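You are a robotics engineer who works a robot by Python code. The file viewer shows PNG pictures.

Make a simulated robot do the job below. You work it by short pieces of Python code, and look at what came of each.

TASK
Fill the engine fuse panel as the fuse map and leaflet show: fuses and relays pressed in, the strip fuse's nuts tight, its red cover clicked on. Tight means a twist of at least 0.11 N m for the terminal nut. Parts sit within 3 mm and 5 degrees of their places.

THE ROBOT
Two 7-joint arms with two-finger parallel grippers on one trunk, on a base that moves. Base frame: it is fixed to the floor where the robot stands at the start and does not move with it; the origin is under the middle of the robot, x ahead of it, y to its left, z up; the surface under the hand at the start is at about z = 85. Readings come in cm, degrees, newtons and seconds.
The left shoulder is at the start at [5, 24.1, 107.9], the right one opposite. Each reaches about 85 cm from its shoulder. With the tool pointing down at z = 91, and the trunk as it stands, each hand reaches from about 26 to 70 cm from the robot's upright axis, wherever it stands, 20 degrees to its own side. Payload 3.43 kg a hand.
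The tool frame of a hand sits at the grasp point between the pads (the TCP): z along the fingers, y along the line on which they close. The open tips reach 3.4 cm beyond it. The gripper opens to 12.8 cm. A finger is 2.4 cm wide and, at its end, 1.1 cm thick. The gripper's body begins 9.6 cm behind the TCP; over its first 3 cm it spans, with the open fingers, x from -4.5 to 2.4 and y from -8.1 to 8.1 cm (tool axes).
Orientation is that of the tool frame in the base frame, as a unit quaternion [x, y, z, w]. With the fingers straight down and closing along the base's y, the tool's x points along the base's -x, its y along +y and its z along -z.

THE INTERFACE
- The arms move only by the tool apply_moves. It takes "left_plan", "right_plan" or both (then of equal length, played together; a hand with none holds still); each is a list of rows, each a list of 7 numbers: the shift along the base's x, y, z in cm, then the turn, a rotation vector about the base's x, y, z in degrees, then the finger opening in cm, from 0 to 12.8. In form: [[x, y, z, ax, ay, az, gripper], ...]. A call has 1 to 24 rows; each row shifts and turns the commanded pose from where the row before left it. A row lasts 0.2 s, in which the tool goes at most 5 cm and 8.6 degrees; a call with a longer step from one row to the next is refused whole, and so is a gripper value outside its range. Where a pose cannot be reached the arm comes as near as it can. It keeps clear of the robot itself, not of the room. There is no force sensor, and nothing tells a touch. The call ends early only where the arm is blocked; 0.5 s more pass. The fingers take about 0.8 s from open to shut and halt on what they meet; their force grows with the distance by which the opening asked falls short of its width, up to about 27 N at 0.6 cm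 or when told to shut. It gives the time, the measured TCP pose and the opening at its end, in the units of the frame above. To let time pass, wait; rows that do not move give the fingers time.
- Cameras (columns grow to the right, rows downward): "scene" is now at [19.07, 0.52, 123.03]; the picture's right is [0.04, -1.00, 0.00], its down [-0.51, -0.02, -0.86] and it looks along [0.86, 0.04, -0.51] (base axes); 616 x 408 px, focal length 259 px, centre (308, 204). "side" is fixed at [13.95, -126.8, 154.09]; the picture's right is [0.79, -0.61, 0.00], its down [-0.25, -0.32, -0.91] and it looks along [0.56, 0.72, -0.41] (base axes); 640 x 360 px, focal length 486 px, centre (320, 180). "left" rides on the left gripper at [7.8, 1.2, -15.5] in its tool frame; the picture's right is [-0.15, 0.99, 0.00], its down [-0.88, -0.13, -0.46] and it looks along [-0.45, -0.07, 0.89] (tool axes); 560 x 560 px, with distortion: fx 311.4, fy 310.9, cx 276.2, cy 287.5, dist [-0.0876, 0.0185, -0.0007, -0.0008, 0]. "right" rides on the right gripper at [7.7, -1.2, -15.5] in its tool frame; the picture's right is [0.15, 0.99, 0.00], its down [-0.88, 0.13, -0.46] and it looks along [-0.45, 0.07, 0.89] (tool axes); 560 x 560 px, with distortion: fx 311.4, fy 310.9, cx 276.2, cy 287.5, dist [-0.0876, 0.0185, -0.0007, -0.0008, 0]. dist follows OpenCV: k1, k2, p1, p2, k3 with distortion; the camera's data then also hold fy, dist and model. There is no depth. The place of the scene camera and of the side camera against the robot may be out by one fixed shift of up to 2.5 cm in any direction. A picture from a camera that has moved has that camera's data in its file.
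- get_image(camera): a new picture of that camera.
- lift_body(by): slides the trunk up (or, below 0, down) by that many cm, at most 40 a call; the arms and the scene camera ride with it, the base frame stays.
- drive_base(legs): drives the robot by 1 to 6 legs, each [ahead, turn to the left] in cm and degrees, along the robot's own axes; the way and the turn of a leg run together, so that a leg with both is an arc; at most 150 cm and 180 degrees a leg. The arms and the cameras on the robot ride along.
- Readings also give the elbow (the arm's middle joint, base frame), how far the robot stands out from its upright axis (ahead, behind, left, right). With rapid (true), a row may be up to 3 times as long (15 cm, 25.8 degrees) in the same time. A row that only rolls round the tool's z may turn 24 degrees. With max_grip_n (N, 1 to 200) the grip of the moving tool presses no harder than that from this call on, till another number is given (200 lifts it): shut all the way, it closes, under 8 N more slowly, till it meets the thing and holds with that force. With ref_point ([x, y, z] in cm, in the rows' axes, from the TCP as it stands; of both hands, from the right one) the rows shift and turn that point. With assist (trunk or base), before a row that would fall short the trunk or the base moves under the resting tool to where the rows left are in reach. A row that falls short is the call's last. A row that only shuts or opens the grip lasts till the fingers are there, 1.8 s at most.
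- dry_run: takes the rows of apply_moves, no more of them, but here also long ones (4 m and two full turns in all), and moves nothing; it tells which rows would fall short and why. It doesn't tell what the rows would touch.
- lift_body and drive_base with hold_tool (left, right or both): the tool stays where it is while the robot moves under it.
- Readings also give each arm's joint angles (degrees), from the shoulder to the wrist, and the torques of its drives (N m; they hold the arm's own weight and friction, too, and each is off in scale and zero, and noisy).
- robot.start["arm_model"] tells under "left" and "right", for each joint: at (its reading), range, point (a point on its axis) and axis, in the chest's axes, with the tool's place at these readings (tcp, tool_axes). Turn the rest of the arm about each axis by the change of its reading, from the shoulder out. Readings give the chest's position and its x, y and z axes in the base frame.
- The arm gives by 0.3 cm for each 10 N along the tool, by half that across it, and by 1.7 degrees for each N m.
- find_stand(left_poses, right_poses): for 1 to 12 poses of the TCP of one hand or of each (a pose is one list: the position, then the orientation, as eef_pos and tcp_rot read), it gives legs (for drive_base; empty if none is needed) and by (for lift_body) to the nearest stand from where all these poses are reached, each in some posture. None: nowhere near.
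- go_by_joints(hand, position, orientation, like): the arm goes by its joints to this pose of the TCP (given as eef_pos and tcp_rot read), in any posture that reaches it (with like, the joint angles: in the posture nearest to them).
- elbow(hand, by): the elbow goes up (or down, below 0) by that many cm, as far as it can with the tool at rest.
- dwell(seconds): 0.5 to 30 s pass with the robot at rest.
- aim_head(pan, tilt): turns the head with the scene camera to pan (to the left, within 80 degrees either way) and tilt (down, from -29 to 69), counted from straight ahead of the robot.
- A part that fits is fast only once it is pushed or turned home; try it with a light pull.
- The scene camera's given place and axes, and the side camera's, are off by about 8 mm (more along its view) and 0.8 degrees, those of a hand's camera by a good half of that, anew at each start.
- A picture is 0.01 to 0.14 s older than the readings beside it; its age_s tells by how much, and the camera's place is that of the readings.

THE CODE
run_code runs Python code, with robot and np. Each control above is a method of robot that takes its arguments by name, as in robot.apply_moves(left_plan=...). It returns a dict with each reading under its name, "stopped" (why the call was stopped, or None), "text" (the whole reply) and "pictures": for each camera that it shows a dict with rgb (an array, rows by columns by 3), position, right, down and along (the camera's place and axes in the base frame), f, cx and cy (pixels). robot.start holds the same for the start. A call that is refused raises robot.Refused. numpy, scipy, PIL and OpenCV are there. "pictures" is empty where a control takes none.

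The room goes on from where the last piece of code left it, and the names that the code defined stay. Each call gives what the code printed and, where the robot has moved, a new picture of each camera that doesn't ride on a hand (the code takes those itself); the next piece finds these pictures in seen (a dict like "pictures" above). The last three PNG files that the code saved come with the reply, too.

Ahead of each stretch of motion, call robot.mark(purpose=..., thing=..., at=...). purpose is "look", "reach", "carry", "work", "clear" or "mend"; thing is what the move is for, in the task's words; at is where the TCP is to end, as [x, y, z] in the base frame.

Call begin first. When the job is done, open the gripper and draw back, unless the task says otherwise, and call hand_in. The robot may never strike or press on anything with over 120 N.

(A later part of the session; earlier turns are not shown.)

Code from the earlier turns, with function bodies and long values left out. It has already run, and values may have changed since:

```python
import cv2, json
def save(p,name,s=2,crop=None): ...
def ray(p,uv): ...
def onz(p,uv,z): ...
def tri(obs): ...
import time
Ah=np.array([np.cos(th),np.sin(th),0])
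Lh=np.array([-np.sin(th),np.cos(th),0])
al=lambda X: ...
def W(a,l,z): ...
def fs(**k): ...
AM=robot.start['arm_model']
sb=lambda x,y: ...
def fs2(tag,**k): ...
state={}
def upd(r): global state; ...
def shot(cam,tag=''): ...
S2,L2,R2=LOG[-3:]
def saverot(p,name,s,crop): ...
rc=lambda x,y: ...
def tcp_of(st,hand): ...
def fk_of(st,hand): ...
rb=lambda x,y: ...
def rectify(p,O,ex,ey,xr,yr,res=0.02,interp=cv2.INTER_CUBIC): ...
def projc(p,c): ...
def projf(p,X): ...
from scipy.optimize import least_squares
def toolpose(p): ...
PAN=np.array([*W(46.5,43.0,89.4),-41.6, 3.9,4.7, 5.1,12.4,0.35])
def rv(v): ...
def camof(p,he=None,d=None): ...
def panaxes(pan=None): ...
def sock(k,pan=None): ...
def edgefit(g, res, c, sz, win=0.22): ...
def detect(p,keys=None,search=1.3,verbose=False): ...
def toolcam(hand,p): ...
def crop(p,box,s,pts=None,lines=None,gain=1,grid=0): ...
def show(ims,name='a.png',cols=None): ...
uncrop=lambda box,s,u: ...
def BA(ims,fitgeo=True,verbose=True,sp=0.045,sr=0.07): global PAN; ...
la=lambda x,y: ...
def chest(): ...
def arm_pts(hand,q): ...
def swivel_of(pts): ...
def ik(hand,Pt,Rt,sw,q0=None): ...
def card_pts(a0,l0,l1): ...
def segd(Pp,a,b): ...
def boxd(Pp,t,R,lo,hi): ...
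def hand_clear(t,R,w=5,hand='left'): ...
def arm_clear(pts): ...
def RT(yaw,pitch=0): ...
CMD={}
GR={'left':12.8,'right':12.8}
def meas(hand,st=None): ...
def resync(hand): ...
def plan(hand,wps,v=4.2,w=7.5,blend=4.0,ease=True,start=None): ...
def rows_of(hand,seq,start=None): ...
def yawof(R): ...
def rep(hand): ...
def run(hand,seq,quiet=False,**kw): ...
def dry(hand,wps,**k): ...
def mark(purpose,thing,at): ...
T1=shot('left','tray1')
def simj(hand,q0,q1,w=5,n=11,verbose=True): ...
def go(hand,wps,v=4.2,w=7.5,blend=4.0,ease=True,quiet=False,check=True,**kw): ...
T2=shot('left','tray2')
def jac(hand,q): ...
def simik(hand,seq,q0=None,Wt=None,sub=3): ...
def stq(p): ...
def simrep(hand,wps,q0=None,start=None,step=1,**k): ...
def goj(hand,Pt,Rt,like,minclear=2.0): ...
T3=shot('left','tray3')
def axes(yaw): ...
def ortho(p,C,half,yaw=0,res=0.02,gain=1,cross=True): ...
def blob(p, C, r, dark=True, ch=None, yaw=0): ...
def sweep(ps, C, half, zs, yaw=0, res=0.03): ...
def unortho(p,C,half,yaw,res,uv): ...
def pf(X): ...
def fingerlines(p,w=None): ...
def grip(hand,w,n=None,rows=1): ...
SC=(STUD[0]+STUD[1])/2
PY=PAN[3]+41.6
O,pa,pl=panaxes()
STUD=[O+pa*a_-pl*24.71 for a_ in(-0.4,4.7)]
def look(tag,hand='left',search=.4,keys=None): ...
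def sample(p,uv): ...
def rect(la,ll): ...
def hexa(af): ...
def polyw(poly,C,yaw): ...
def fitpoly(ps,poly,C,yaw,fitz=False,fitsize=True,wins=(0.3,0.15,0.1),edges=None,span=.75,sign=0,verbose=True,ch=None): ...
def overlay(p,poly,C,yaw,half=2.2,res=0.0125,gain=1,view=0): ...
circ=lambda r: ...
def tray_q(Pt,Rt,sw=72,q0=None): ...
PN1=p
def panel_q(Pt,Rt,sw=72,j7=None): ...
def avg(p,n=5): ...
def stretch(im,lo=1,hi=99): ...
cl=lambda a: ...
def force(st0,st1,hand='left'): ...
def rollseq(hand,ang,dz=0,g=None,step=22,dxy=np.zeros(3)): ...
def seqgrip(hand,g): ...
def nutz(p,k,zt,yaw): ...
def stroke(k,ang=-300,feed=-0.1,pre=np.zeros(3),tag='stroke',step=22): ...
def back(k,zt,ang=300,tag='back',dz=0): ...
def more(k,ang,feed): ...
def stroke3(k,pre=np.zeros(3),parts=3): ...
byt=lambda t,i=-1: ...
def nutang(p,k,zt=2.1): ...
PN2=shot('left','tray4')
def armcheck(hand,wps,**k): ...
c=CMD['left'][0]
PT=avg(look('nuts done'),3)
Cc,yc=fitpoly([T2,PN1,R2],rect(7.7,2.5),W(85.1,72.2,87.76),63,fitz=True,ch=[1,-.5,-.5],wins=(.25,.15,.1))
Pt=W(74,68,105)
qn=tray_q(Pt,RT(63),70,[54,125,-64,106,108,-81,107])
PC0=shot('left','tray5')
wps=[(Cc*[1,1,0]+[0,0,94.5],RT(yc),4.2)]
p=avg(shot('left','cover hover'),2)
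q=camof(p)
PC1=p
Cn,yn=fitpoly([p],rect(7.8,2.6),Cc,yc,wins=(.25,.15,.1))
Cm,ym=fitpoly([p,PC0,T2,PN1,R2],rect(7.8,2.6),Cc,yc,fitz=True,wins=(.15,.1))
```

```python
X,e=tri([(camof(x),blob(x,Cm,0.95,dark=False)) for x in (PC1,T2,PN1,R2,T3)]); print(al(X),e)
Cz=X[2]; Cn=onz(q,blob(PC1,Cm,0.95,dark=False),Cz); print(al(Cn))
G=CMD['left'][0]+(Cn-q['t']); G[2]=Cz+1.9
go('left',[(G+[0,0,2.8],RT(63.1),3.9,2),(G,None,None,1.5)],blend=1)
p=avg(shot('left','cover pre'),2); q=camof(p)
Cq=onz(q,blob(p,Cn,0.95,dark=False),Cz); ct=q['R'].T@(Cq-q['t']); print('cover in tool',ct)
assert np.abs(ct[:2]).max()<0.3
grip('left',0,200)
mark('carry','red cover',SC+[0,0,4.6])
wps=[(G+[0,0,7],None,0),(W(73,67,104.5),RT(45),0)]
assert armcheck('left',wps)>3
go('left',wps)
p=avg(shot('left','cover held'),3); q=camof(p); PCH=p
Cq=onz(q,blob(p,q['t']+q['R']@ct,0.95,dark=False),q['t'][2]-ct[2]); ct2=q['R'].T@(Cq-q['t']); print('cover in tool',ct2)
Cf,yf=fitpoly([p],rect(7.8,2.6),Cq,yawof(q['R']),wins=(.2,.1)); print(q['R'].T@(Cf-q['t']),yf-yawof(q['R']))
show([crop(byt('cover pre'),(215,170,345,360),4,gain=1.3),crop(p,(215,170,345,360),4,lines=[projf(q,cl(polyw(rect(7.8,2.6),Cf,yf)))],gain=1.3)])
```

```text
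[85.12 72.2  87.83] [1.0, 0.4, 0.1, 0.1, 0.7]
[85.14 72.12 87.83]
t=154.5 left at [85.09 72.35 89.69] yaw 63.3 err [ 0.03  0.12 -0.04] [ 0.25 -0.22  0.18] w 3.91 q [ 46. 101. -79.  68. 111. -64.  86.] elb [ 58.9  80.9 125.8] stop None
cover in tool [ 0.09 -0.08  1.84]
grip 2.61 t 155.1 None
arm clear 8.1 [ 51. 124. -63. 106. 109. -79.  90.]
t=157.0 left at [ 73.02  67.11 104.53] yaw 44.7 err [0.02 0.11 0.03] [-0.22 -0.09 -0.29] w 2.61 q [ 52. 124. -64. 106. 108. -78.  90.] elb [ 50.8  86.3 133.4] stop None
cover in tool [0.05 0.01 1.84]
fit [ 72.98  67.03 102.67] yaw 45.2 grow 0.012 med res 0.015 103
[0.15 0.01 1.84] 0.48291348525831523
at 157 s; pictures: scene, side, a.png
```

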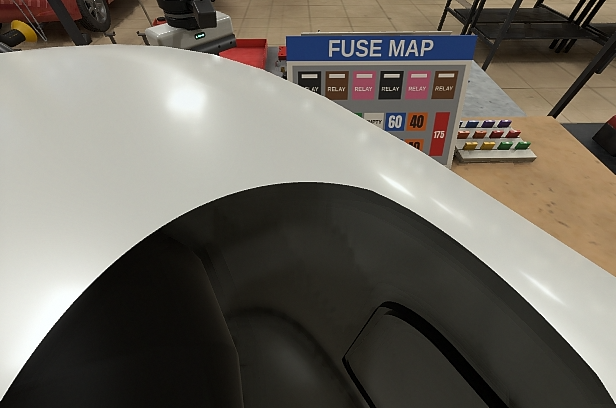

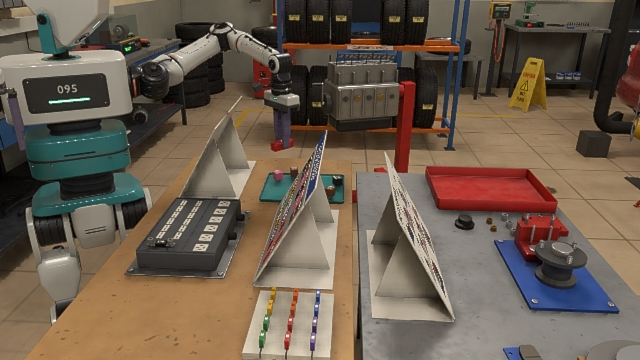

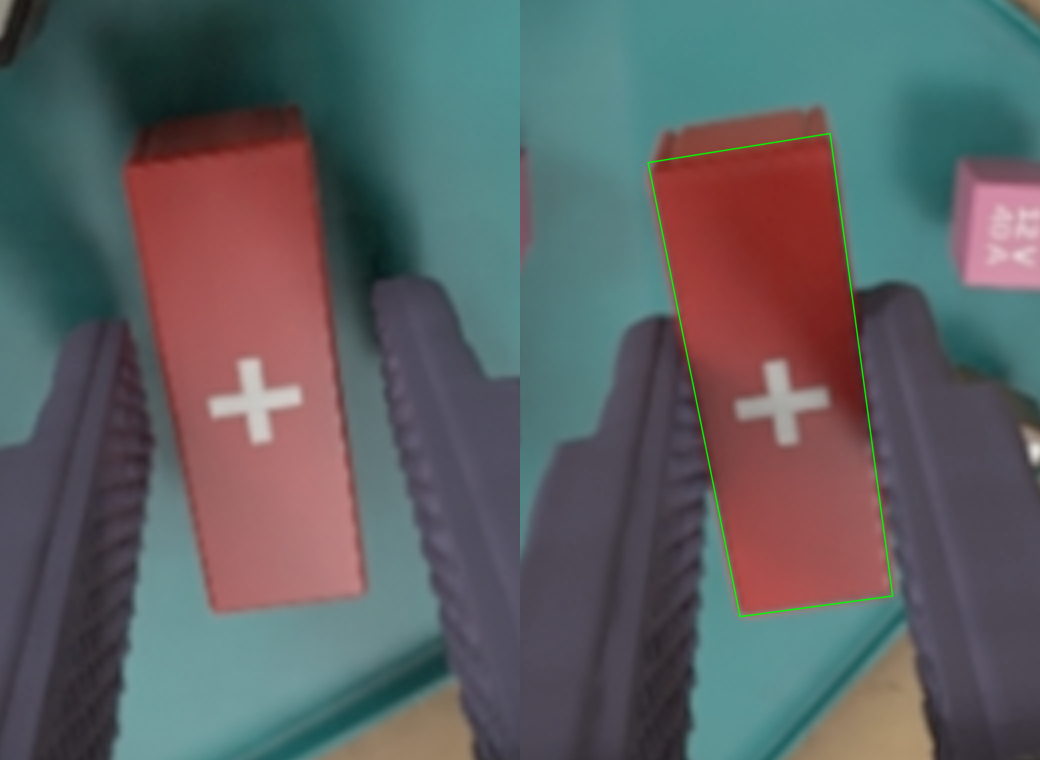

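```python
SC=(STUD[0]+STUD[1])/2; PY=PAN[3]+41.6
Pt=W(50,20,107.5); qs=panel_q(Pt,RT(PY))
goj('left',Pt,RT(PY),qs)
go('left',[(SC+pa*0.07+[0,0,7.3],RT(PY),0)])
p=avg(look('cover hover panel'),2); q=camof(p); PH=p
Cq=onz(q,blob(p,q['t']+q['R']@ct2,0.95,dark=False),q['t'][2]-ct2[2]); print('in tool',q['R'].T@(Cq-q['t']),'vs place',pf(Cq)-pf(SC),yawof(q['R'])-PY)
show([crop(p,(200,150,380,360),4,gain=1.3)])
```

```text
like [ 114.   32. -109.   88.  110.  -85.  112.] min clear [ 4.69  5.03 97.5 ]
t=160.5 left at [ 49.92  19.96 107.4 ] yaw 0.4 err [-0.08 -0.04 -0.1 ] [-0.03  0.11  0.07] w 2.61 q [ 111.   33. -105.   88.  108.  -87.  113.] elb [ 59.6  48.5 132. ] stop None
t=161.8 left at [48.67 18.61 97.27] yaw 0.4 err [-0.02  0.01 -0.27] [-0.08  0.19  0.07] w 2.61 q [ 101.   30. -109.   88.  100.  -77.  116.] elb [ 59.4  46.1 127.5] stop None
cover hover panel n 11 rms 0.03 d [-0.01 -0.03 -0.03 -0.02 -0.    0.01] tool-cmd [-0.05 -0.03 -0.27]
in tool [0.05 0.03 1.84] vs place [-0.03 -0.    5.19] 0.13083477716596548
at 162 s; pictures: scene, side, a.png
```

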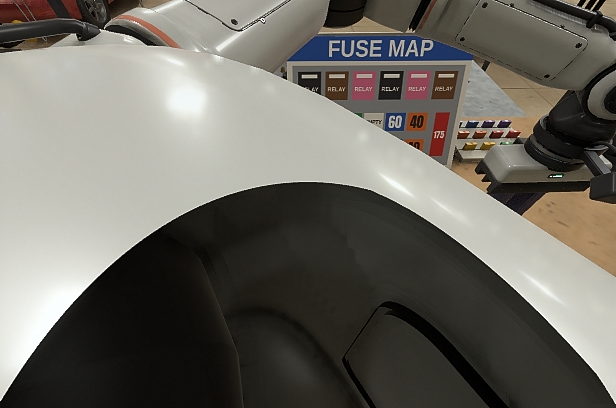

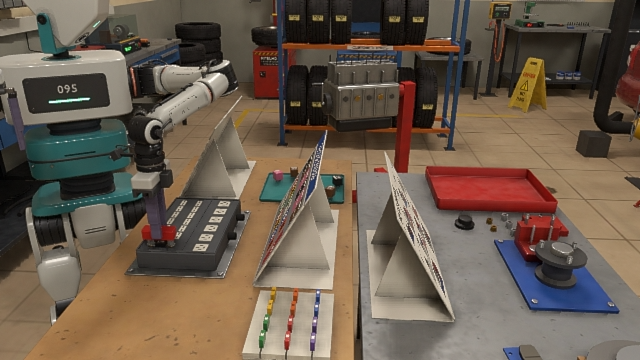

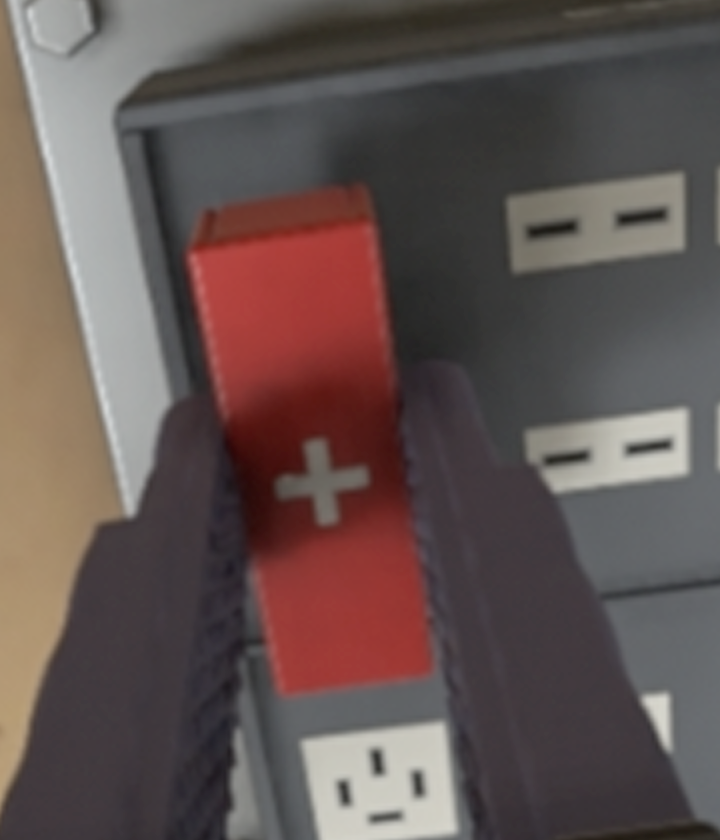

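```python
mark('work','red cover',SC+[0,0,4.6])
c=CMD['left'][0]+pa*0.04
go('left',[(c+[0,0,-1.6],None,None,.7),(c+[0,0,-3.0],None,None,.35)],blend=.1)
p=avg(look('cover pressed'),2); q=camof(p)
Cq=onz(q,blob(p,q['t']+q['R']@ct2,0.95,dark=False),q['t'][2]-ct2[2]); print('in tool',q['R'].T@(Cq-q['t']),'vs place',pf(Cq)-pf(SC),force(PH['st'],p['st']))
show([crop(p,(200,150,380,360),4,gain=1.3),crop(shot('side'),(130,205,190,265),12)])
```

```text
t=163.5 left at [48.74 18.67 94.81] yaw 0.5 err [0.01 0.06 0.27] [-0.08 -0.16  0.17] w 2.61 q [  99.   29. -111.   87.   99.  -74.  116.] elb [ 59.3  45.7 126.3] stop None
cover pressed n 7 rms 0.02 d [-0.1   0.01 -0.   -0.01 -0.   -0.  ] tool-cmd [-0.05 -0.01  0.25]
in tool [0.05 0.03 1.84] vs place [0.02 0.03 2.71] (array([ 0.29, -1.78,  1.82]), array([-0.79, -0.72, -1.3 ,  0.4 ,  0.24, -0.37,  0.1 ]))
at 164 s; pictures: scene, side, a.png
```

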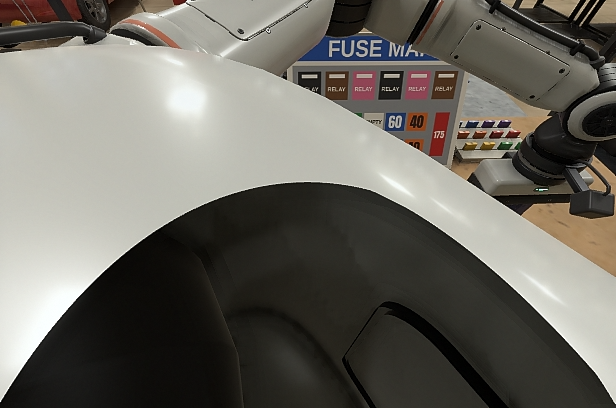

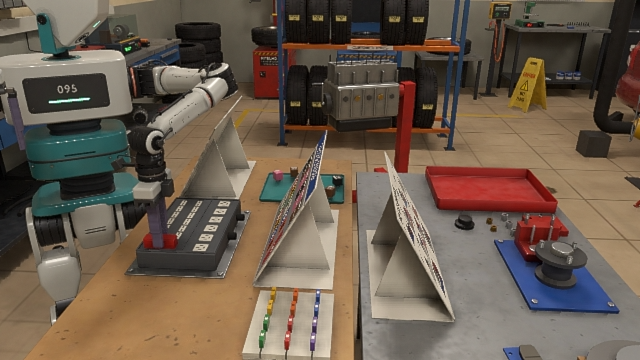

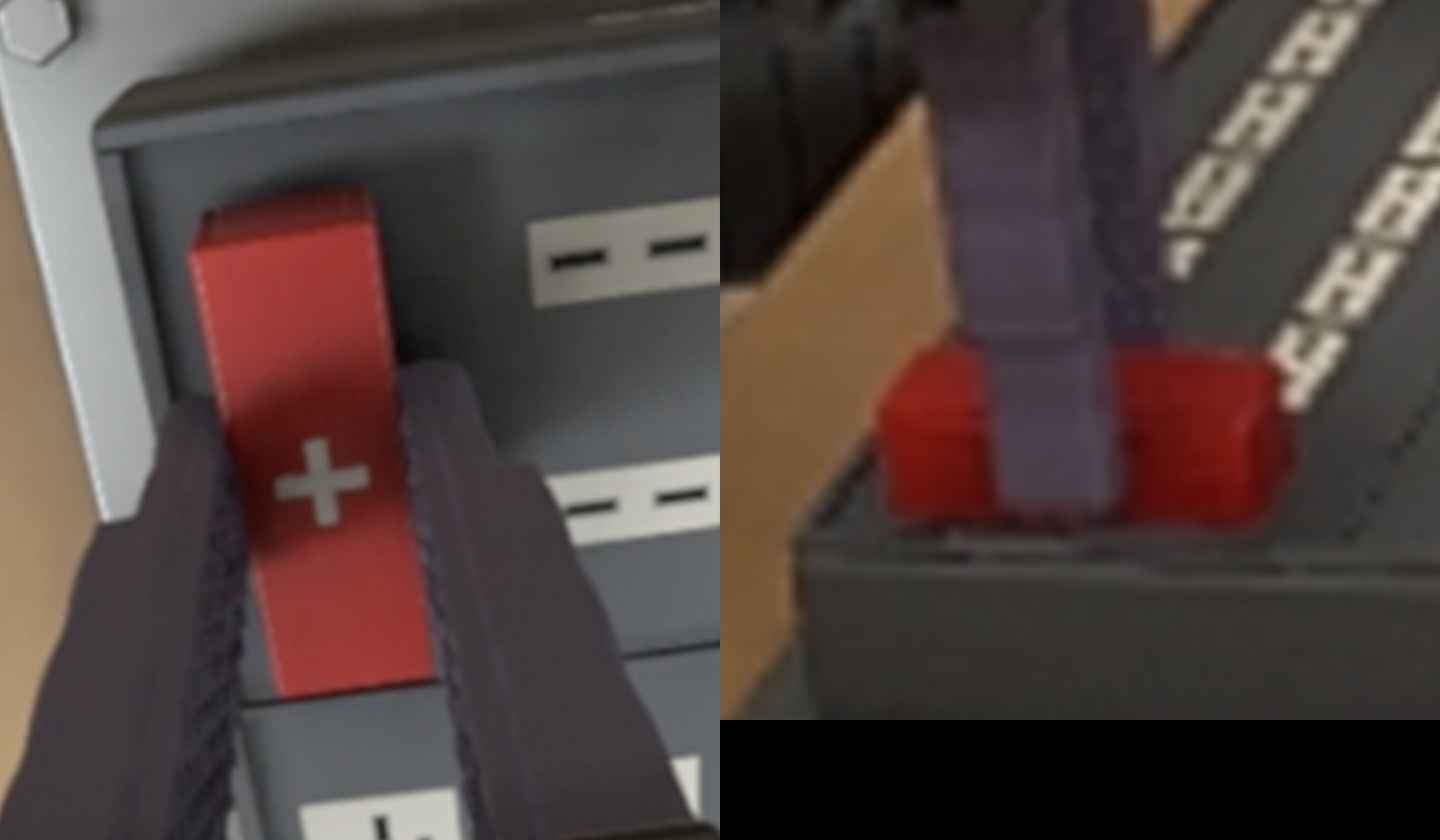

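```python
p1=p
c=CMD['left'][0]
go('left',[(c+[0,0,-0.55],None,None,.28)],check=False)
p=avg(look('cover pressed2'),2); q=camof(p)
Cq=onz(q,blob(p,q['t']+q['R']@ct2,0.95,dark=False),q['t'][2]-ct2[2]); print('in tool',q['R'].T@(Cq-q['t']),'vs place',pf(Cq)-pf(SC),force(PH['st'],p['st']))
for x in (PH,p1,p): print(x['st']['chest position'],x['st']['trunk travel left (down, up)'],x['st']['left_joint torques'],x['st']['left_joint angles'])
```

```text
t=164.3 left at [48.75 18.68 94.8 ] yaw 0.5 err [0.01 0.08 0.8 ] [-0.08 -0.17  0.19] w 2.61 q [  99.   29. -111.   87.   99.  -74.  116.] elb [ 59.2  45.4 126.1] stop None
cover pressed2 n 7 rms 0.02 d [-0.1  -0.01 -0.01 -0.02 -0.01  0.01] tool-cmd [-0.04 -0.01  0.78]
in tool [0.05 0.03 1.84] vs place [0.03 0.02 2.69] (array([ 2.09,  4.13, 13.27]), array([-5.15, -1.36, -2.75,  0.21,  0.19,  1.14,  0.09]))
[44.26, 34.4, 122.84] [-39.9, 0.2] [9.6, 0.93, 5.82, -1.23, -0.05, 0.11, -0.11] [100.7, 29.6, -109.1, 87.6, 100.2, -76.7, 115.5]
[44.25, 34.41, 122.82] [-39.9, 0.2] [8.81, 0.21, 4.52, -0.83, 0.19, -0.26, -0.01] [99.1, 28.9, -111.3, 87.2, 98.9, -73.7, 115.9]
[44.28, 34.6, 122.8] [-39.9, 0.2] [4.45, -0.43, 3.07, -1.02, 0.14, 1.25, -0.02] [98.9, 28.8, -111.2, 86.8, 98.9, -73.8, 115.7]
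at 164 s; pictures: scene, side
```

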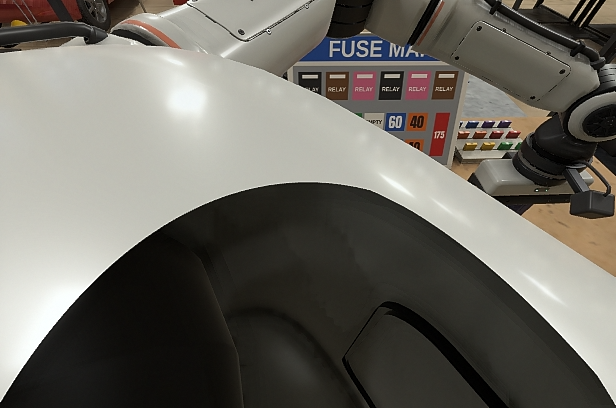

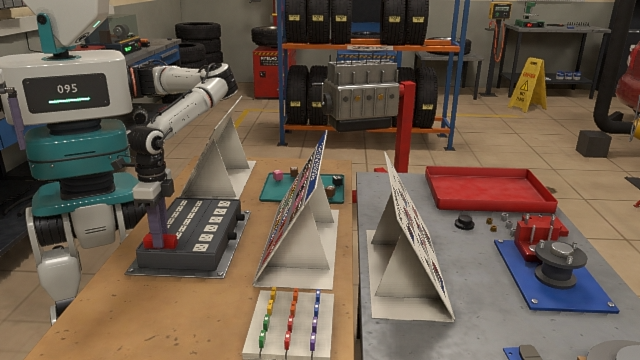

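```python
c=CMD['left'][0]
go('left',[(c+[0,0,0.8],None,None,.5),(c+[0,0,1.7],None,None,.3)],check=False,max_grip_n=3,blend=.1)
p=avg(look('cover pulled'),2); q=camof(p)
def markz(p,C,r,Cxy,dark=False):
    q=camof(p); o,v=ray(q,blob(p,C,r,dark=dark)); s=((Cxy-o)[:2]@v[:2])/(v[:2]@v[:2]); return o+v*s
Cxy=Cq.copy()
X=markz(p,Cq+[0,0,.3],0.95,Cxy); print('top',pf(X)-pf(SC),'tool z',pf(q['t'])[2],force(PH['st'],p['st']))
show([crop(p1,(215,170,345,360),4,gain=1.3),crop(p,(215,170,345,360),4,gain=1.3)])
```

```text
t=165.8 left at [48.6  18.55 95.69] yaw 0.5 err [-0.13 -0.06 -0.01] [-0.08 -0.16  0.16] w 2.67 q [ 100.   29. -110.   88.   99.  -75.  116.] elb [ 58.9  45.7 126.6] stop None
cover pulled n 7 rms 0.03 d [ 0.01  0.05 -0.02 -0.03  0.02 -0.04] tool-cmd [-0.17 -0.01  0.  ]
top [0.03 0.01 3.38] tool z 5.453069528998242 (array([-0.54, -0.92, -1.76]), array([ 0.86,  0.19, -0.02, -0.58,  0.11, -0.24,  0.07]))
at 166 s; pictures: scene, side, a.png
```

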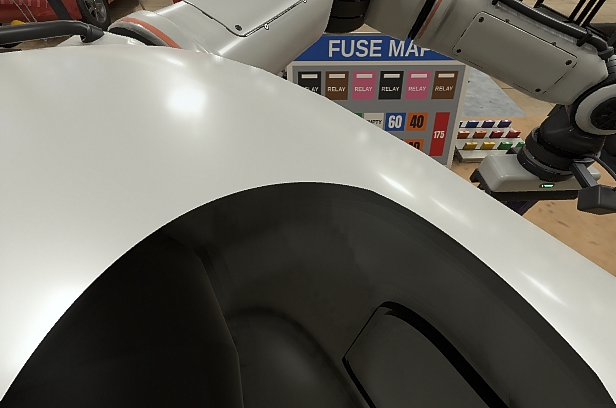

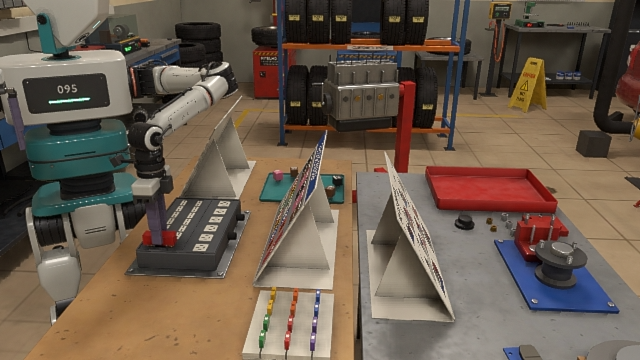

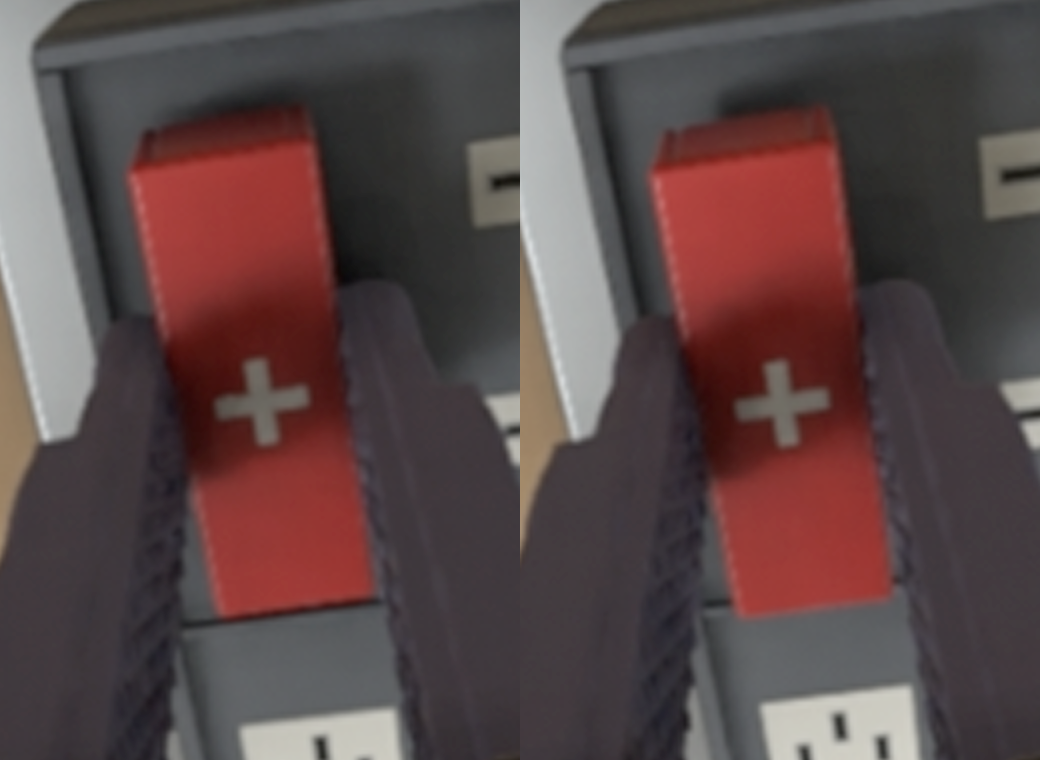

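```python
mark('mend','red cover',SC+[0,0,4.55])
c=CMD['left'][0]+pa*0.12
go('left',[(c+[0,0,1.7],None,0,.8)],check=False,max_grip_n=200)
p=avg(look('cover clear'),2); PH=p; q=camof(p)
Cq=onz(q,blob(p,q['t']+q['R']@ct2,0.95,dark=False),q['t'][2]-ct2[2]); print('in tool',q['R'].T@(Cq-q['t']),'vs place',pf(Cq)-pf(SC))
off=(SC-Cq)*[1,1,0]
c=CMD['left'][0]+off
go('left',[(c+[0,0,-0.3],None,None,.5),(c+[0,0,-(pf(Cq)[2]-3.2)],None,None,.5)],check=False,blend=.1,quiet=True)
def probe(hand,ct,ref,tag='probe'):
    p=shot(hand,tag); detect(p,search=.4); ks=list(p['obs'])
    def f(d):
        q=camof(p,d=d); return np.concatenate([d[:3]/.06,d[3:]/.08,((projf(q,[sock(k) for k in ks])-np.array([p['obs'][k] for k in ks]))/0.08).ravel()])
    if len(ks)>=2: p['d']=least_squares(f,np.zeros(6),loss='soft_l1',f_scale=2).x
    q=camof(p); X=q['t']+q['R']@ct
    print('cmd top %.2f'%(CMD[hand][0][2]-ct[2]-PAN[2]),'top',pf(X)-pf(ref),'F',force(PH['st'],p['st'],hand)[0],'w',state[hand+'_width'],'n',len(ks)); return p
p=probe('left',ct2,SC)
for i in range(9):
    run('left',[(CMD['left'][0]+[0,0,-0.2],CMD['left'][1],0)],quiet=True); p=probe('left',ct2,SC)
    if force(PH['st'],p['st'])[0][2]>24: break
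```

```text
t=167.1 left at [48.87 18.61 97.42] yaw 0.5 err [0.02 0.01 0.02] [-0.08 -0.14  0.2 ] w 2.65 q [ 101.   30. -110.   88.  100.  -77.  116.] elb [ 59.3  45.9 127.4] stop None
cover clear n 11 rms 0.03 d [-0.05  0.06 -0.07 -0.07  0.03 -0.02] tool-cmd [-0.11 -0.01 -0.04]
in tool [0.02 0.03 1.84] vs place [0.11 0.02 5.27]
cmd top 3.24 top [ 0.01 -0.    3.14] F [0.1  0.51 1.4 ] w 2.65 n 7
cmd top 3.04 top [ 0.01 -0.01  3.01] F [0.31 0.7  2.06] w 2.65 n 7
cmd top 2.84 top [ 0.01 -0.01  2.78] F [0.15 0.3  1.69] w 2.65 n 7
cmd top 2.64 top [ 0.01 -0.01  2.75] F [0.44 0.53 3.88] w 2.65 n 7
cmd top 2.44 top [ 0.01 -0.    2.67] F [0.75 1.38 6.04] w 2.65 n 7
cmd top 2.24 top [ 0.01 -0.01  2.67] F [0.87 3.94 8.74] w 2.65 n 7
cmd top 2.04 top [ 0.01 -0.01  2.67] F [ 3.14  3.41 13.24] w 2.65 n 7
cmd top 1.84 top [ 0.01 -0.    2.66] F [ 0.39  4.67 17.86] w 2.65 n 7
cmd top 1.64 top [ 0.01 -0.01  2.67] F [ 1.04  5.17 18.99] w 2.65 n 7
cmd top 1.44 top [ 0.01 -0.    2.69] F [ 3.52  3.64 21.  ] w 2.65 n 7
at 173 s; pictures: scene, side
```

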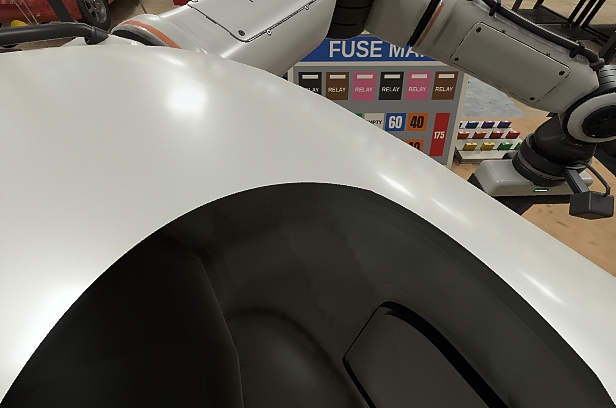

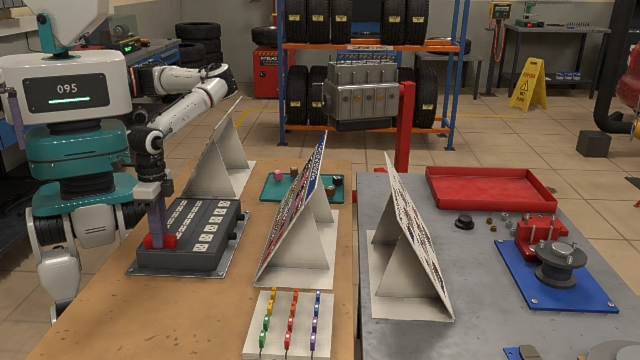

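```python
mark('work','red cover',SC+[0,0,4.6])
go('left',[(CMD['left'][0]+[0,0,1.3],None,None,.45)],check=False,quiet=True); p=probe('left',ct2,SC)
for i in range(3):
    run('left',[(CMD['left'][0]+[0,0,0.13],CMD['left'][1],0)],quiet=True); p=probe('left',ct2,SC)
    if force(PH['st'],p['st'])[0][2]<-3 or pf(camof(p)['t'])[2]-1.84>2.85: break
```

```text
cmd top 2.74 top [ 0.01 -0.01  2.67] F [-0.24 -1.74 -1.4 ] w 2.65 n 7
cmd top 2.87 top [ 0.01 -0.01  2.67] F [-0.2  -1.5  -3.74] w 2.65 n 7
at 175 s; pictures: scene, side
```

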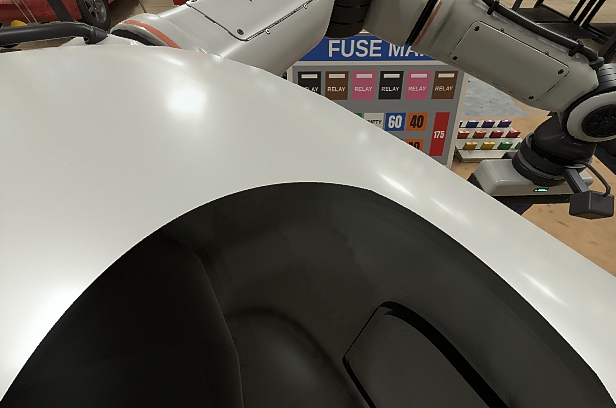

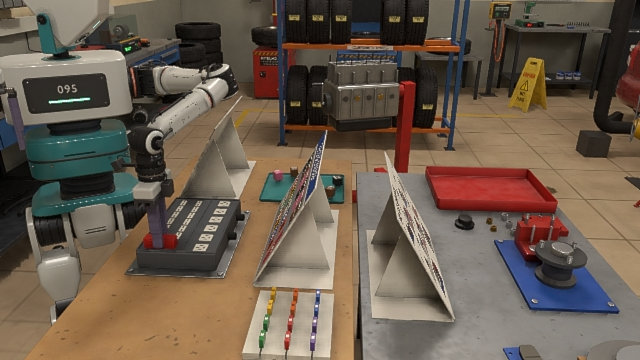

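```python
mark('clear','red cover',W(50,20,107.5))
grip('left',3.8)
c=CMD['left'][0]
go('left',[(c+[0,0,2.5],None,3.8,2.2),(W(50,20,107.5),None,4.0)],blend=1)
PCD=avg(look('cover done'),2)
X=markz(PCD,SC+[0,0,2.7],0.95,SC); print(pf(X)-pf(SC), pf(onz(camof(PCD),blob(PCD,SC+[0,0,2.68],0.95,dark=False),PAN[2]+2.68))-pf(SC))
show([ortho(x,W(80.5,68.5,89.0),(13,14.5),0,0.035,gain=1.3,cross=True) for x in (PC0,PN1)],'a.png')
```

```text
grip 3.81 t 175.5 None
t=177.4 left at [ 50.05  19.95 107.49] yaw 0.4 err [ 0.05 -0.05 -0.01] [-0.1  -0.06  0.07] w 4.53 q [ 111.   33. -106.   88.  107.  -87.  113.] elb [ 59.7  48.4 132.4] stop None
cover done n 16 rms 0.03 d [-0.03  0.05 -0.02  0.02 -0.01 -0.08] tool-cmd [-0.06 -0.06 -0.05]
[0.   0.   2.74] [ 0.01 -0.    2.68]
at 177 s; pictures: scene, side, a.png
```

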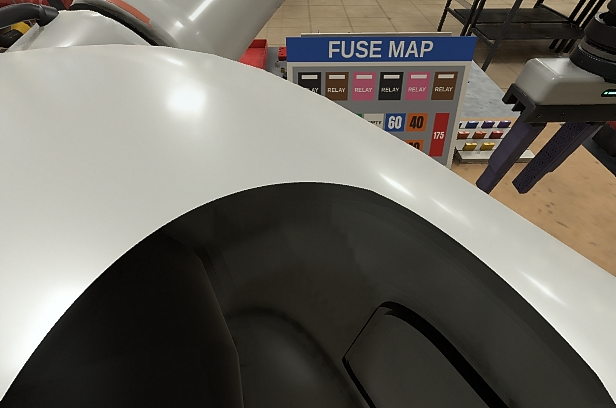

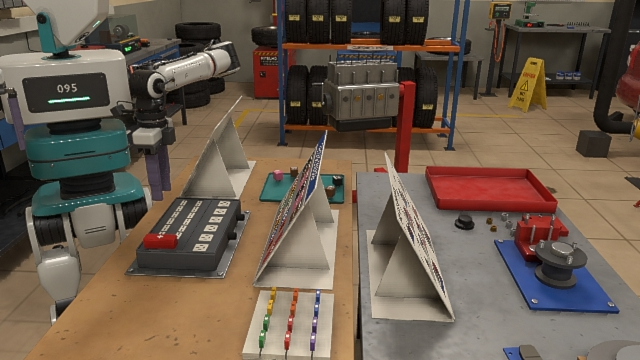

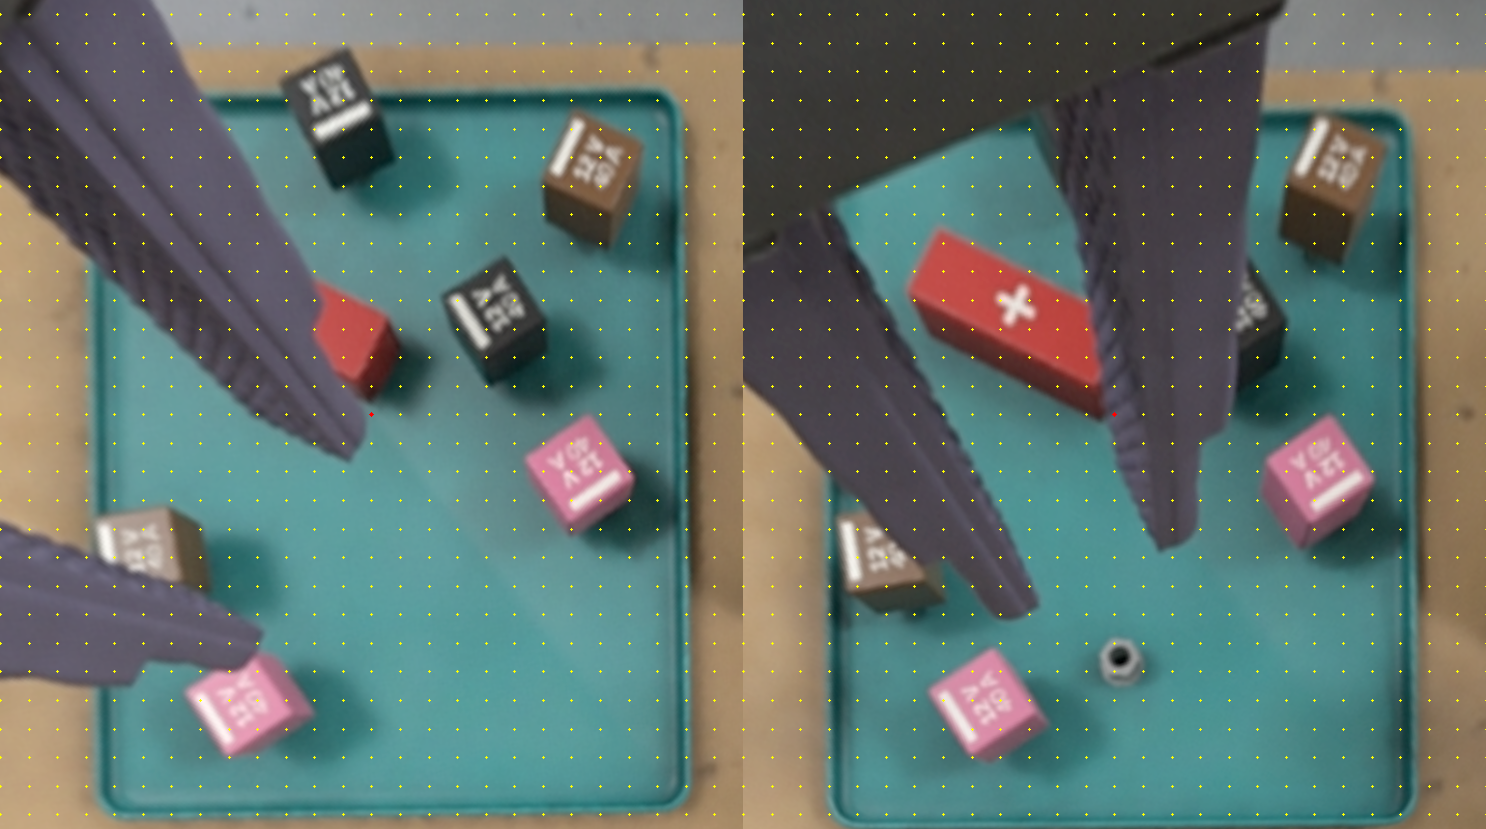

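```python
PNH=byt('nut2 hover'); 
def barfit(ps,C,beta,fitz=False,wins=(.25,.12,.1),verbose=True):
    a,l=axes(beta); B,y=fitpoly(ps,rect(*BAR[:2]),C+a*BAR[2],beta,fitz=fitz,ch=[0,1,1],wins=wins,verbose=verbose,span=.7)
    a,l=axes(y); return B-a*BAR[2],y
BAR=(0.4,2.0,0.9)
C,y=barfit([PN1,PN2,T3,T2],W(70.4,73.2,89),124,True)
C2,y2_=fitpoly([PN1,PN2],rect(2.6,2.6),C,y,wins=(.2,.1)); a,l=axes(y); print('offset',(C2-C)@a,(C2-C)@l)
Cb,yb=barfit([PNH,PN2,T2,PN1],W(75.9,76.8,89),98,True)
C2,y2_=fitpoly([PNH],rect(2.6,2.6),Cb,yb,wins=(.2,.1)); a,l=axes(yb); print('offset',(C2-Cb)@a,(C2-Cb)@l)
def both(p,C,y,half=2.2,res=.0125):
    im=overlay(p,rect(2.6,2.6),C,y,half,res,1.3,view=y); 
    Pw=rect(*BAR[:2])+[BAR[2],0]; uv=np.stack([(half-Pw[:,1])/res,(half-Pw[:,0])/res],1); cv2.polylines(im,[np.round(uv*16).astype(np.int32)],True,(255,0,0),1,cv2.LINE_AA,4); return im
show([both(PN1,C,y),both(PN2,C,y),both(PNH,Cb,yb),both(PN2,Cb,yb)])
```

```text
fit [69.92 73.91 89.22] yaw 123.0 grow -0.003 med res 0.013 95
fit [70.48 73.05 89.22] yaw 123.5 grow 0.049 med res 0.011 90
offset -0.12339622303275449 0.003287275616941976
fit [75.69 77.65 89.07] yaw 98.6 grow -0.002 med res 0.018 96
fit [75.88 76.7  89.07] yaw 99.3 grow 0.032 med res 0.005 39
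offset -0.07033944399827757 -0.038360031345318936
at 177 s; pictures: a.png
```

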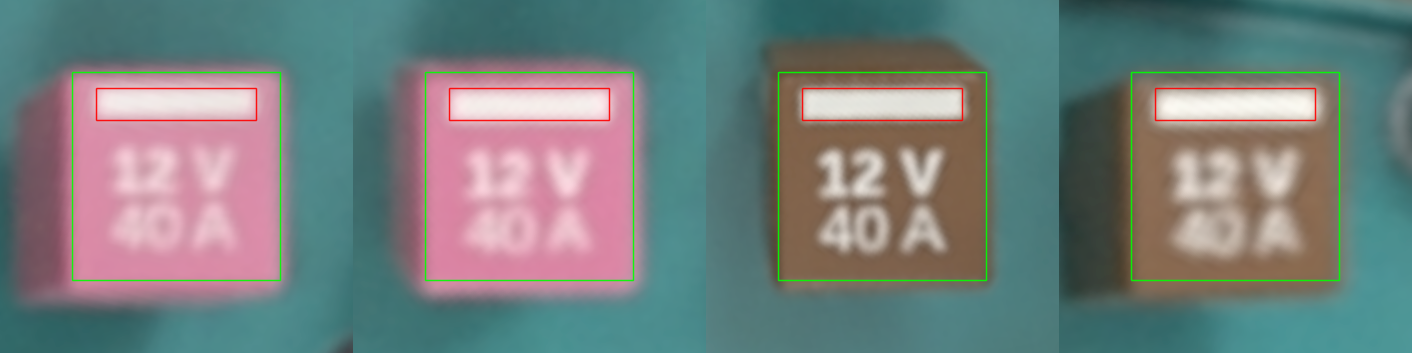

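```python
BAR=(0.4,2.0,1.0); RZ=89.1
REL={}
for n,a_,l_,b,ps in [('black1',91.6,69.9,205,[PC0]),('brown2',89.5,60.7,67,[PC0,PN1]),('black2',84.3,64.3,122,[PC0,PC1]),('pink2',78.65,61.3,214,[PC0,PN1]),('brown1',75.9,76.7,98.6,[PNH,PN2]),('pink1',70.48,73.05,123,[PN1,PN2])]:
    REL[n]=barfit(ps,W(a_,l_,RZ),b,verbose=False); print(n,al(REL[n][0]),round(REL[n][1],1))
JOBS=[('black2','R0',90),('brown2','R1',180),('pink2','R2',180),('black1','R3',180),('pink1','R4',-90),('brown1','R5',0)]
wrap=lambda x:(x+180)%360-180
for n,s,phi in JOBS:
    C,b=REL[n]; psi=wrap(b+phi); Pt=C+[0,0,1.75]
    qg,e=ik('left',Pt,RT(psi),60,[53,110,-80,90,104,-60,wrap(psi+35)])
    Ps=sock(s)+[0,0,4.6]; qp,e2=ik('left',Ps,RT(phi+PY),78,[110,50,-120,100,95,-78,wrap(phi+100)])
    print(n,s,'psi %.0f'%psi,np.round(qg),'clr %.1f %.1f'%(min(hand_clear(Pt+[0,0,dz],RT(psi),4) for dz in(0,4,8,12)),arm_clear(arm_pts('left',qg)[2])),'|',np.round(qp),'clr %.1f %.1f'%(min(hand_clear(Ps+[0,0,dz],RT(phi+PY),4) for dz in(0,4,8,12)),arm_clear(arm_pts('left',qp)[2])))
```

```text
black1 [91.62 69.96 89.1 ] 206.9
brown2 [89.34 60.72 89.1 ] 64.3
black2 [84.35 64.12 89.1 ] 122.8
pink2 [78.63 61.27 89.1 ] 214.9
brown1 [75.85 76.65 89.1 ] 98.9
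pink1 [70.5  73.08 89.1 ] 123.1
black2 R0 psi -147 [  14.   99.  -44.   73.  109.  -65. -113.] clr 3.7 8.8 | [ 127.   79. -139.  125.   88.  -76. -167.] clr 2.4 4.7
brown2 R1 psi -116 [-64. 101.  33.  53. 113. -69. -88.] clr 4.3 5.3 | [ 108.   71. -120.  118.   89.  -76.  -74.] clr 4.1 6.3
pink2 R2 psi 35 [ 26. 104. -56.  91. 104. -61.  83.] clr 2.1 9.4 | [ 102.   62. -113.  109.   91.  -76.  -74.] clr 9.1 7.6
black1 R3 psi 27 [-79.  97.  48.  38. 116. -73.  38.] clr 10.7 5.6 | [  98.   53. -109.   99.   93.  -77.  -75.] clr 14.1 7.4
pink1 R4 psi 33 [ 63. 124. -96. 108.  97. -58.  74.] clr 2.9 6.7 | [  96.   44. -107.   88.   95.  -78.   13.] clr 11.9 7.1
brown1 R5 psi 99 [ 64. 120. -96.  92. 103. -61. 127.] clr 11.5 8.2 | [  94.   35. -105.   74.   96.  -79.   99.] clr 14.5 6.8
at 177 s; pictures: none, as the robot has not moved
```

```python
BOXES=[((43,14.5,85),(63,47.5,93.1)),((66,56,85),(94,81,89.2)),((30,-30,60),(97,98,85.2))]
def low_clear(t,R,w,held):
    pts=[[sx*1.2,sy*(w/2+1.1),3.6] for sx in(-1,1) for sy in(-1,1)]+([[sx*1.4,sy*1.4,held] for sx in(-1,1) for sy in(-1,1)] if held else [])
    Pw=t+np.array(pts)@R.T; A=np.stack([Pw@Ah,Pw@Lh,Pw[:,2]],1)
    return min(np.linalg.norm(np.maximum(np.maximum(np.array(lo)-A,A-np.array(hi)),0),axis=1).min() for lo,hi in BOXES)
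def jpath(hand,q0,q1,w,held,n=17):
    o=[];L=0;pp=None
    for t in np.linspace(0,1,n):
        q=np.array(q0)*(1-t)+np.array(q1)*t; P_,R,pts,_=arm_pts(hand,q)
        o.append((hand_clear(P_,R,w,hand),arm_clear(pts),low_clear(P_,R,w,held),P_[2])); L+=0 if pp is None else np.linalg.norm(P_-pp); pp=P_
    o=np.array(o); return o[:,:3].min(0),L,min(o[0,3],o[-1,3])-o[:,3].min()
def inrange(hand,q,m=3):
    r=np.array(AM[hand]['range']); return bool(((q>r[:,0]+m)&(q<r[:,1]-m)).all())
def cart(hand,wps,q0,start):
    seq=plan(hand,wps,start=start); Q=simik(hand,seq,q0,sub=1)
    P_,R=arm_pts(hand,Q[-1])[:2]
    ok=np.linalg.norm(P_-seq[-1][0])<.3 and all(inrange(hand,q,2) for q in Q[1:])
    return seq,Q,(min(hand_clear(p,R,g,hand) for p,R,g in seq),min(arm_clear(arm_pts(hand,q)[2]) for q in Q)) if ok else (-9,-9)
def cross(As,Bs,after,w,held,verbose=True):
    """As: list of Cartesian waypoint lists from here; Bs: list of (pos,R,swivel,seed); after: waypoints from B"""
    hand='left'; res=[]; q0=np.array(state['left_joint angles']); st=(*CMD[hand],GR[hand]); Ao=[];Bo=[]
    for A in As:
        if A:
            seq,Q,c=cart(hand,A,q0,st); Ao.append((A,Q[-1],c,len(seq)))
        else: Ao.append((A,q0,(9,9),0))
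    for Pt,Rt,sw,seed in Bs:
        qb,e=ik(hand,Pt,Rt,sw,seed)
        if e>.05 or not inrange(hand,qb): continue
        seq,Q,c=cart(hand,after,qb,(Pt,Rt,w)); Bo.append((Pt,Rt,qb,c,len(seq),Q[-1]))
    for A,qa,ca,na in Ao:
        if ca[0]<1.5 or ca[1]<3: continue
        for Pt,Rt,qb,cb,nb,qe in Bo:
            if cb[0]<1.5 or cb[1]<3: continue
            c,L,sink=jpath(hand,qa,qb,w,held)
            if sink>4.6: continue
            cost=na+nb+L/4+6*sum(max(0,t-v) for t,v in zip((3.5,4.3,3.0),c))+2*max(0,5-cb[1])
            res.append((cost,A,Pt,Rt,qb,c,ca,cb,qe))
    res.sort(key=lambda r:r[0]); r=res[0]
    if verbose: print('cost %.1f'%r[0],'A',[al(x[0]) for x in r[1]],np.round(r[6],1),'B',al(r[2]),'%.0f'%yawof(r[3]),np.round(r[4]),'joint clr',r[5],'after',np.round(r[7],1),np.round(r[8]))
    return r
def tray_Bs(psi,C):
    cl_=al(C); out=[]
    for a_,l_ in {(72,64),(76,66),(72,70),(round(min(cl_[0],79)),round(cl_[1]))}:
        for z_ in(102,106):
            for sw in(68,80): out.append((W(a_,l_,z_),RT(psi),sw,[55,120,-65,100,106,-80,wrap(psi+45)]))
    return out
n,s,phi=JOBS[0]; C,b=REL[n]; psi=wrap(b+phi)
t0=time.time(); r=cross([[]],tray_Bs(psi,C),[(C+[0,0,6.2],RT(psi),4.2)],4.2,0); print(time.time()-t0)
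```

```text
cost 18.3 A [] [9 9] B [ 72.  64. 102.] -147 [ 67. 117. -72. 110.  99. -84. -94.] joint clr [4.19 5.57 2.97] after [3.7 6.4] [  64.   98.  -77.   75.   97.  -79. -111.]
1.9118626117706299
at 177 s; pictures: none, as the robot has not moved
```

```python
def relay_approach(n,s,phi,r):
    C,b=REL[n]; psi=wrap(b+phi)
    mark('reach',n[:-1]+' relay',C+[0,0,1.75])
    if r[1]: go('left',r[1])
    goj('left',r[2],r[3],r[4])
    wps=[(C+[0,0,6.2],RT(psi),4.2)]
    assert armcheck('left',wps)>3
    go('left',wps)
    p=avg(shot('left',n+' hover'),2); q=camof(p)
    Cn,bn=barfit([p],C,b); i1=both(p,Cn,bn,3,.0167)
    assert np.linalg.norm(Cn-C)<.5 and abs(wrap(bn-b))<5
    G=CMD['left'][0]+(Cn-q['t']); G[2]=RZ+1.75; psi=yawof(CMD['left'][1])+wrap(bn+phi-yawof(q['R']))
    wps=[(G+[0,0,2.6],RT(psi),3.9,2),(G,None,None,1.5)]
    assert armcheck('left',wps)>3
    go('left',wps,blend=1)
    p=avg(shot('left',n+' pre'),2); q=camof(p)
    Cq,bq=barfit([p],Cn,bn); ct=q['R'].T@(Cq-q['t']); print('relay in tool',ct,wrap(bq+phi-yawof(q['R'])))
    show([i1,crop(p,(225,205,335,325),5,gain=1.3,lines=[projf(q,cl(polyw(rect(2.7,2.7),Cq,bq)))])])
    return ct
ct=relay_approach(n,s,phi,r)
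```

```text
like [ 67. 117. -72. 110.  99. -84. -94.] min clear [ 4.22  5.57 98.92]
t=181.9 left at [ 72.02  64.02 102.05] yaw -147.3 err [0.02 0.02 0.05] [-0.36  0.1  -0.12] w 3.94 q [ 69. 117. -73. 110.  98. -85. -94.] elb [ 53.1  86.9 127.8] stop None
arm clear 6.2 [  67.   98.  -78.   75.   96.  -80. -110.]
t=183.7 left at [84.38 64.26 95.21] yaw -147.3 err [ 0.03  0.14 -0.09] [ 0.08 -0.16 -0.13] w 4.13 q [  65.   98.  -78.   76.   96.  -79. -110.] elb [ 59.4  80.3 124.3] stop None
fit [83.79 64.97 89.1 ] yaw 122.5 grow 0.010 med res 0.005 24
arm clear 5.9 [  62.   96.  -83.   74.   99.  -72. -111.]
t=185.0 left at [84.42 64.05 90.86] yaw -147.2 err [0.09 0.05 0.01] [ 0.09 -0.02  0.13] w 3.94 q [  62.   96.  -82.   74.   99.  -72. -111.] elb [ 60.1  79.5 123.6] stop None
fit [83.81 64.95 89.1 ] yaw 122.8 grow -0.003 med res 0.004 24
relay in tool [-0.   -0.05  1.78] 0.05131065085799946
at 185 s; pictures: scene, side, a.png
```

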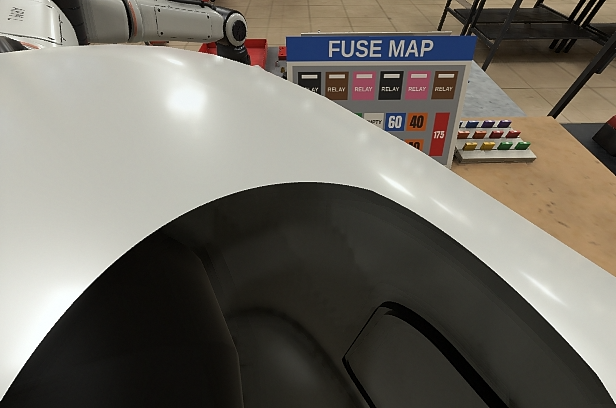

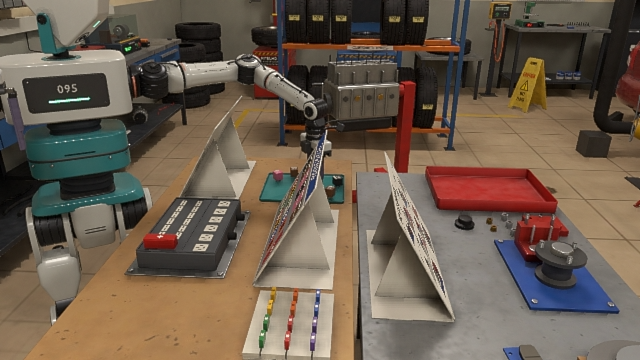

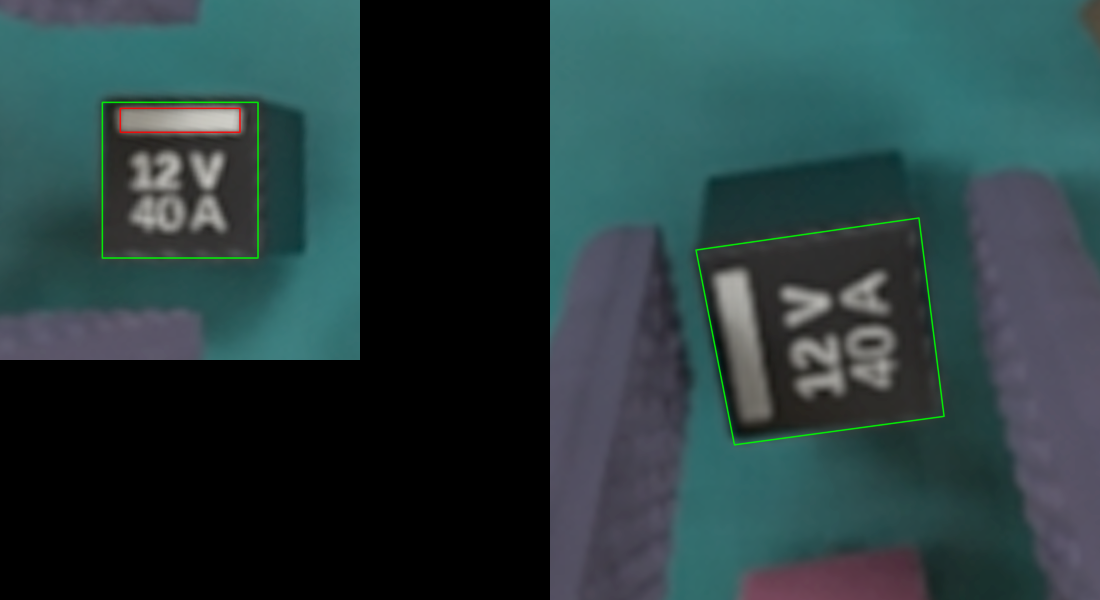

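```python
def relay_plan_carry(n,s,phi,j7):
    G=CMD['left'][0]; psi=yawof(CMD['left'][1]); g=al(G); As=[]
    dyaw=lambda k:RT(psi+k)
    for a_,l_ in {(72,63),(76,64),(round(min(g[0],78)),round(g[1])),(69,58)}:
        for z_ in(102,106,110): As.append([(G+[0,0,6.5],None,0),(W(a_,l_,z_),None,0)])
    S_=sock(s); Bs=[]
    for da,dl in((0,0),(2,-3),(5,-2),(3,2)):
        for z_ in(12,16,20):
            for sw in(72,80,88): Bs.append((S_+pa*da+pl*dl+[0,0,z_],RT(phi+PY),sw,[108,55,-115,105,92,-80,j7]))
    return cross(As,Bs,[(S_+[0,0,6.4],RT(phi+PY),0)],2.8,5.8)
grip('left',0,200)
r=relay_plan_carry(n,s,phi,-167)
```

```text
grip 2.69 t 185.6 None
cost 15.8 A [array([84.32, 64.  , 97.35]), array([ 69.,  58., 106.])] [3.5 6.1] B [ 58.53  43.67 106.24] 90 [ 140.   80. -129.  124.  102.  -94. -168.] joint clr [4.16 4.61 4.63] after [2.5 6.1] [ 129.   80. -137.  126.   90.  -79. -167.]
at 186 s; pictures: scene, side
```

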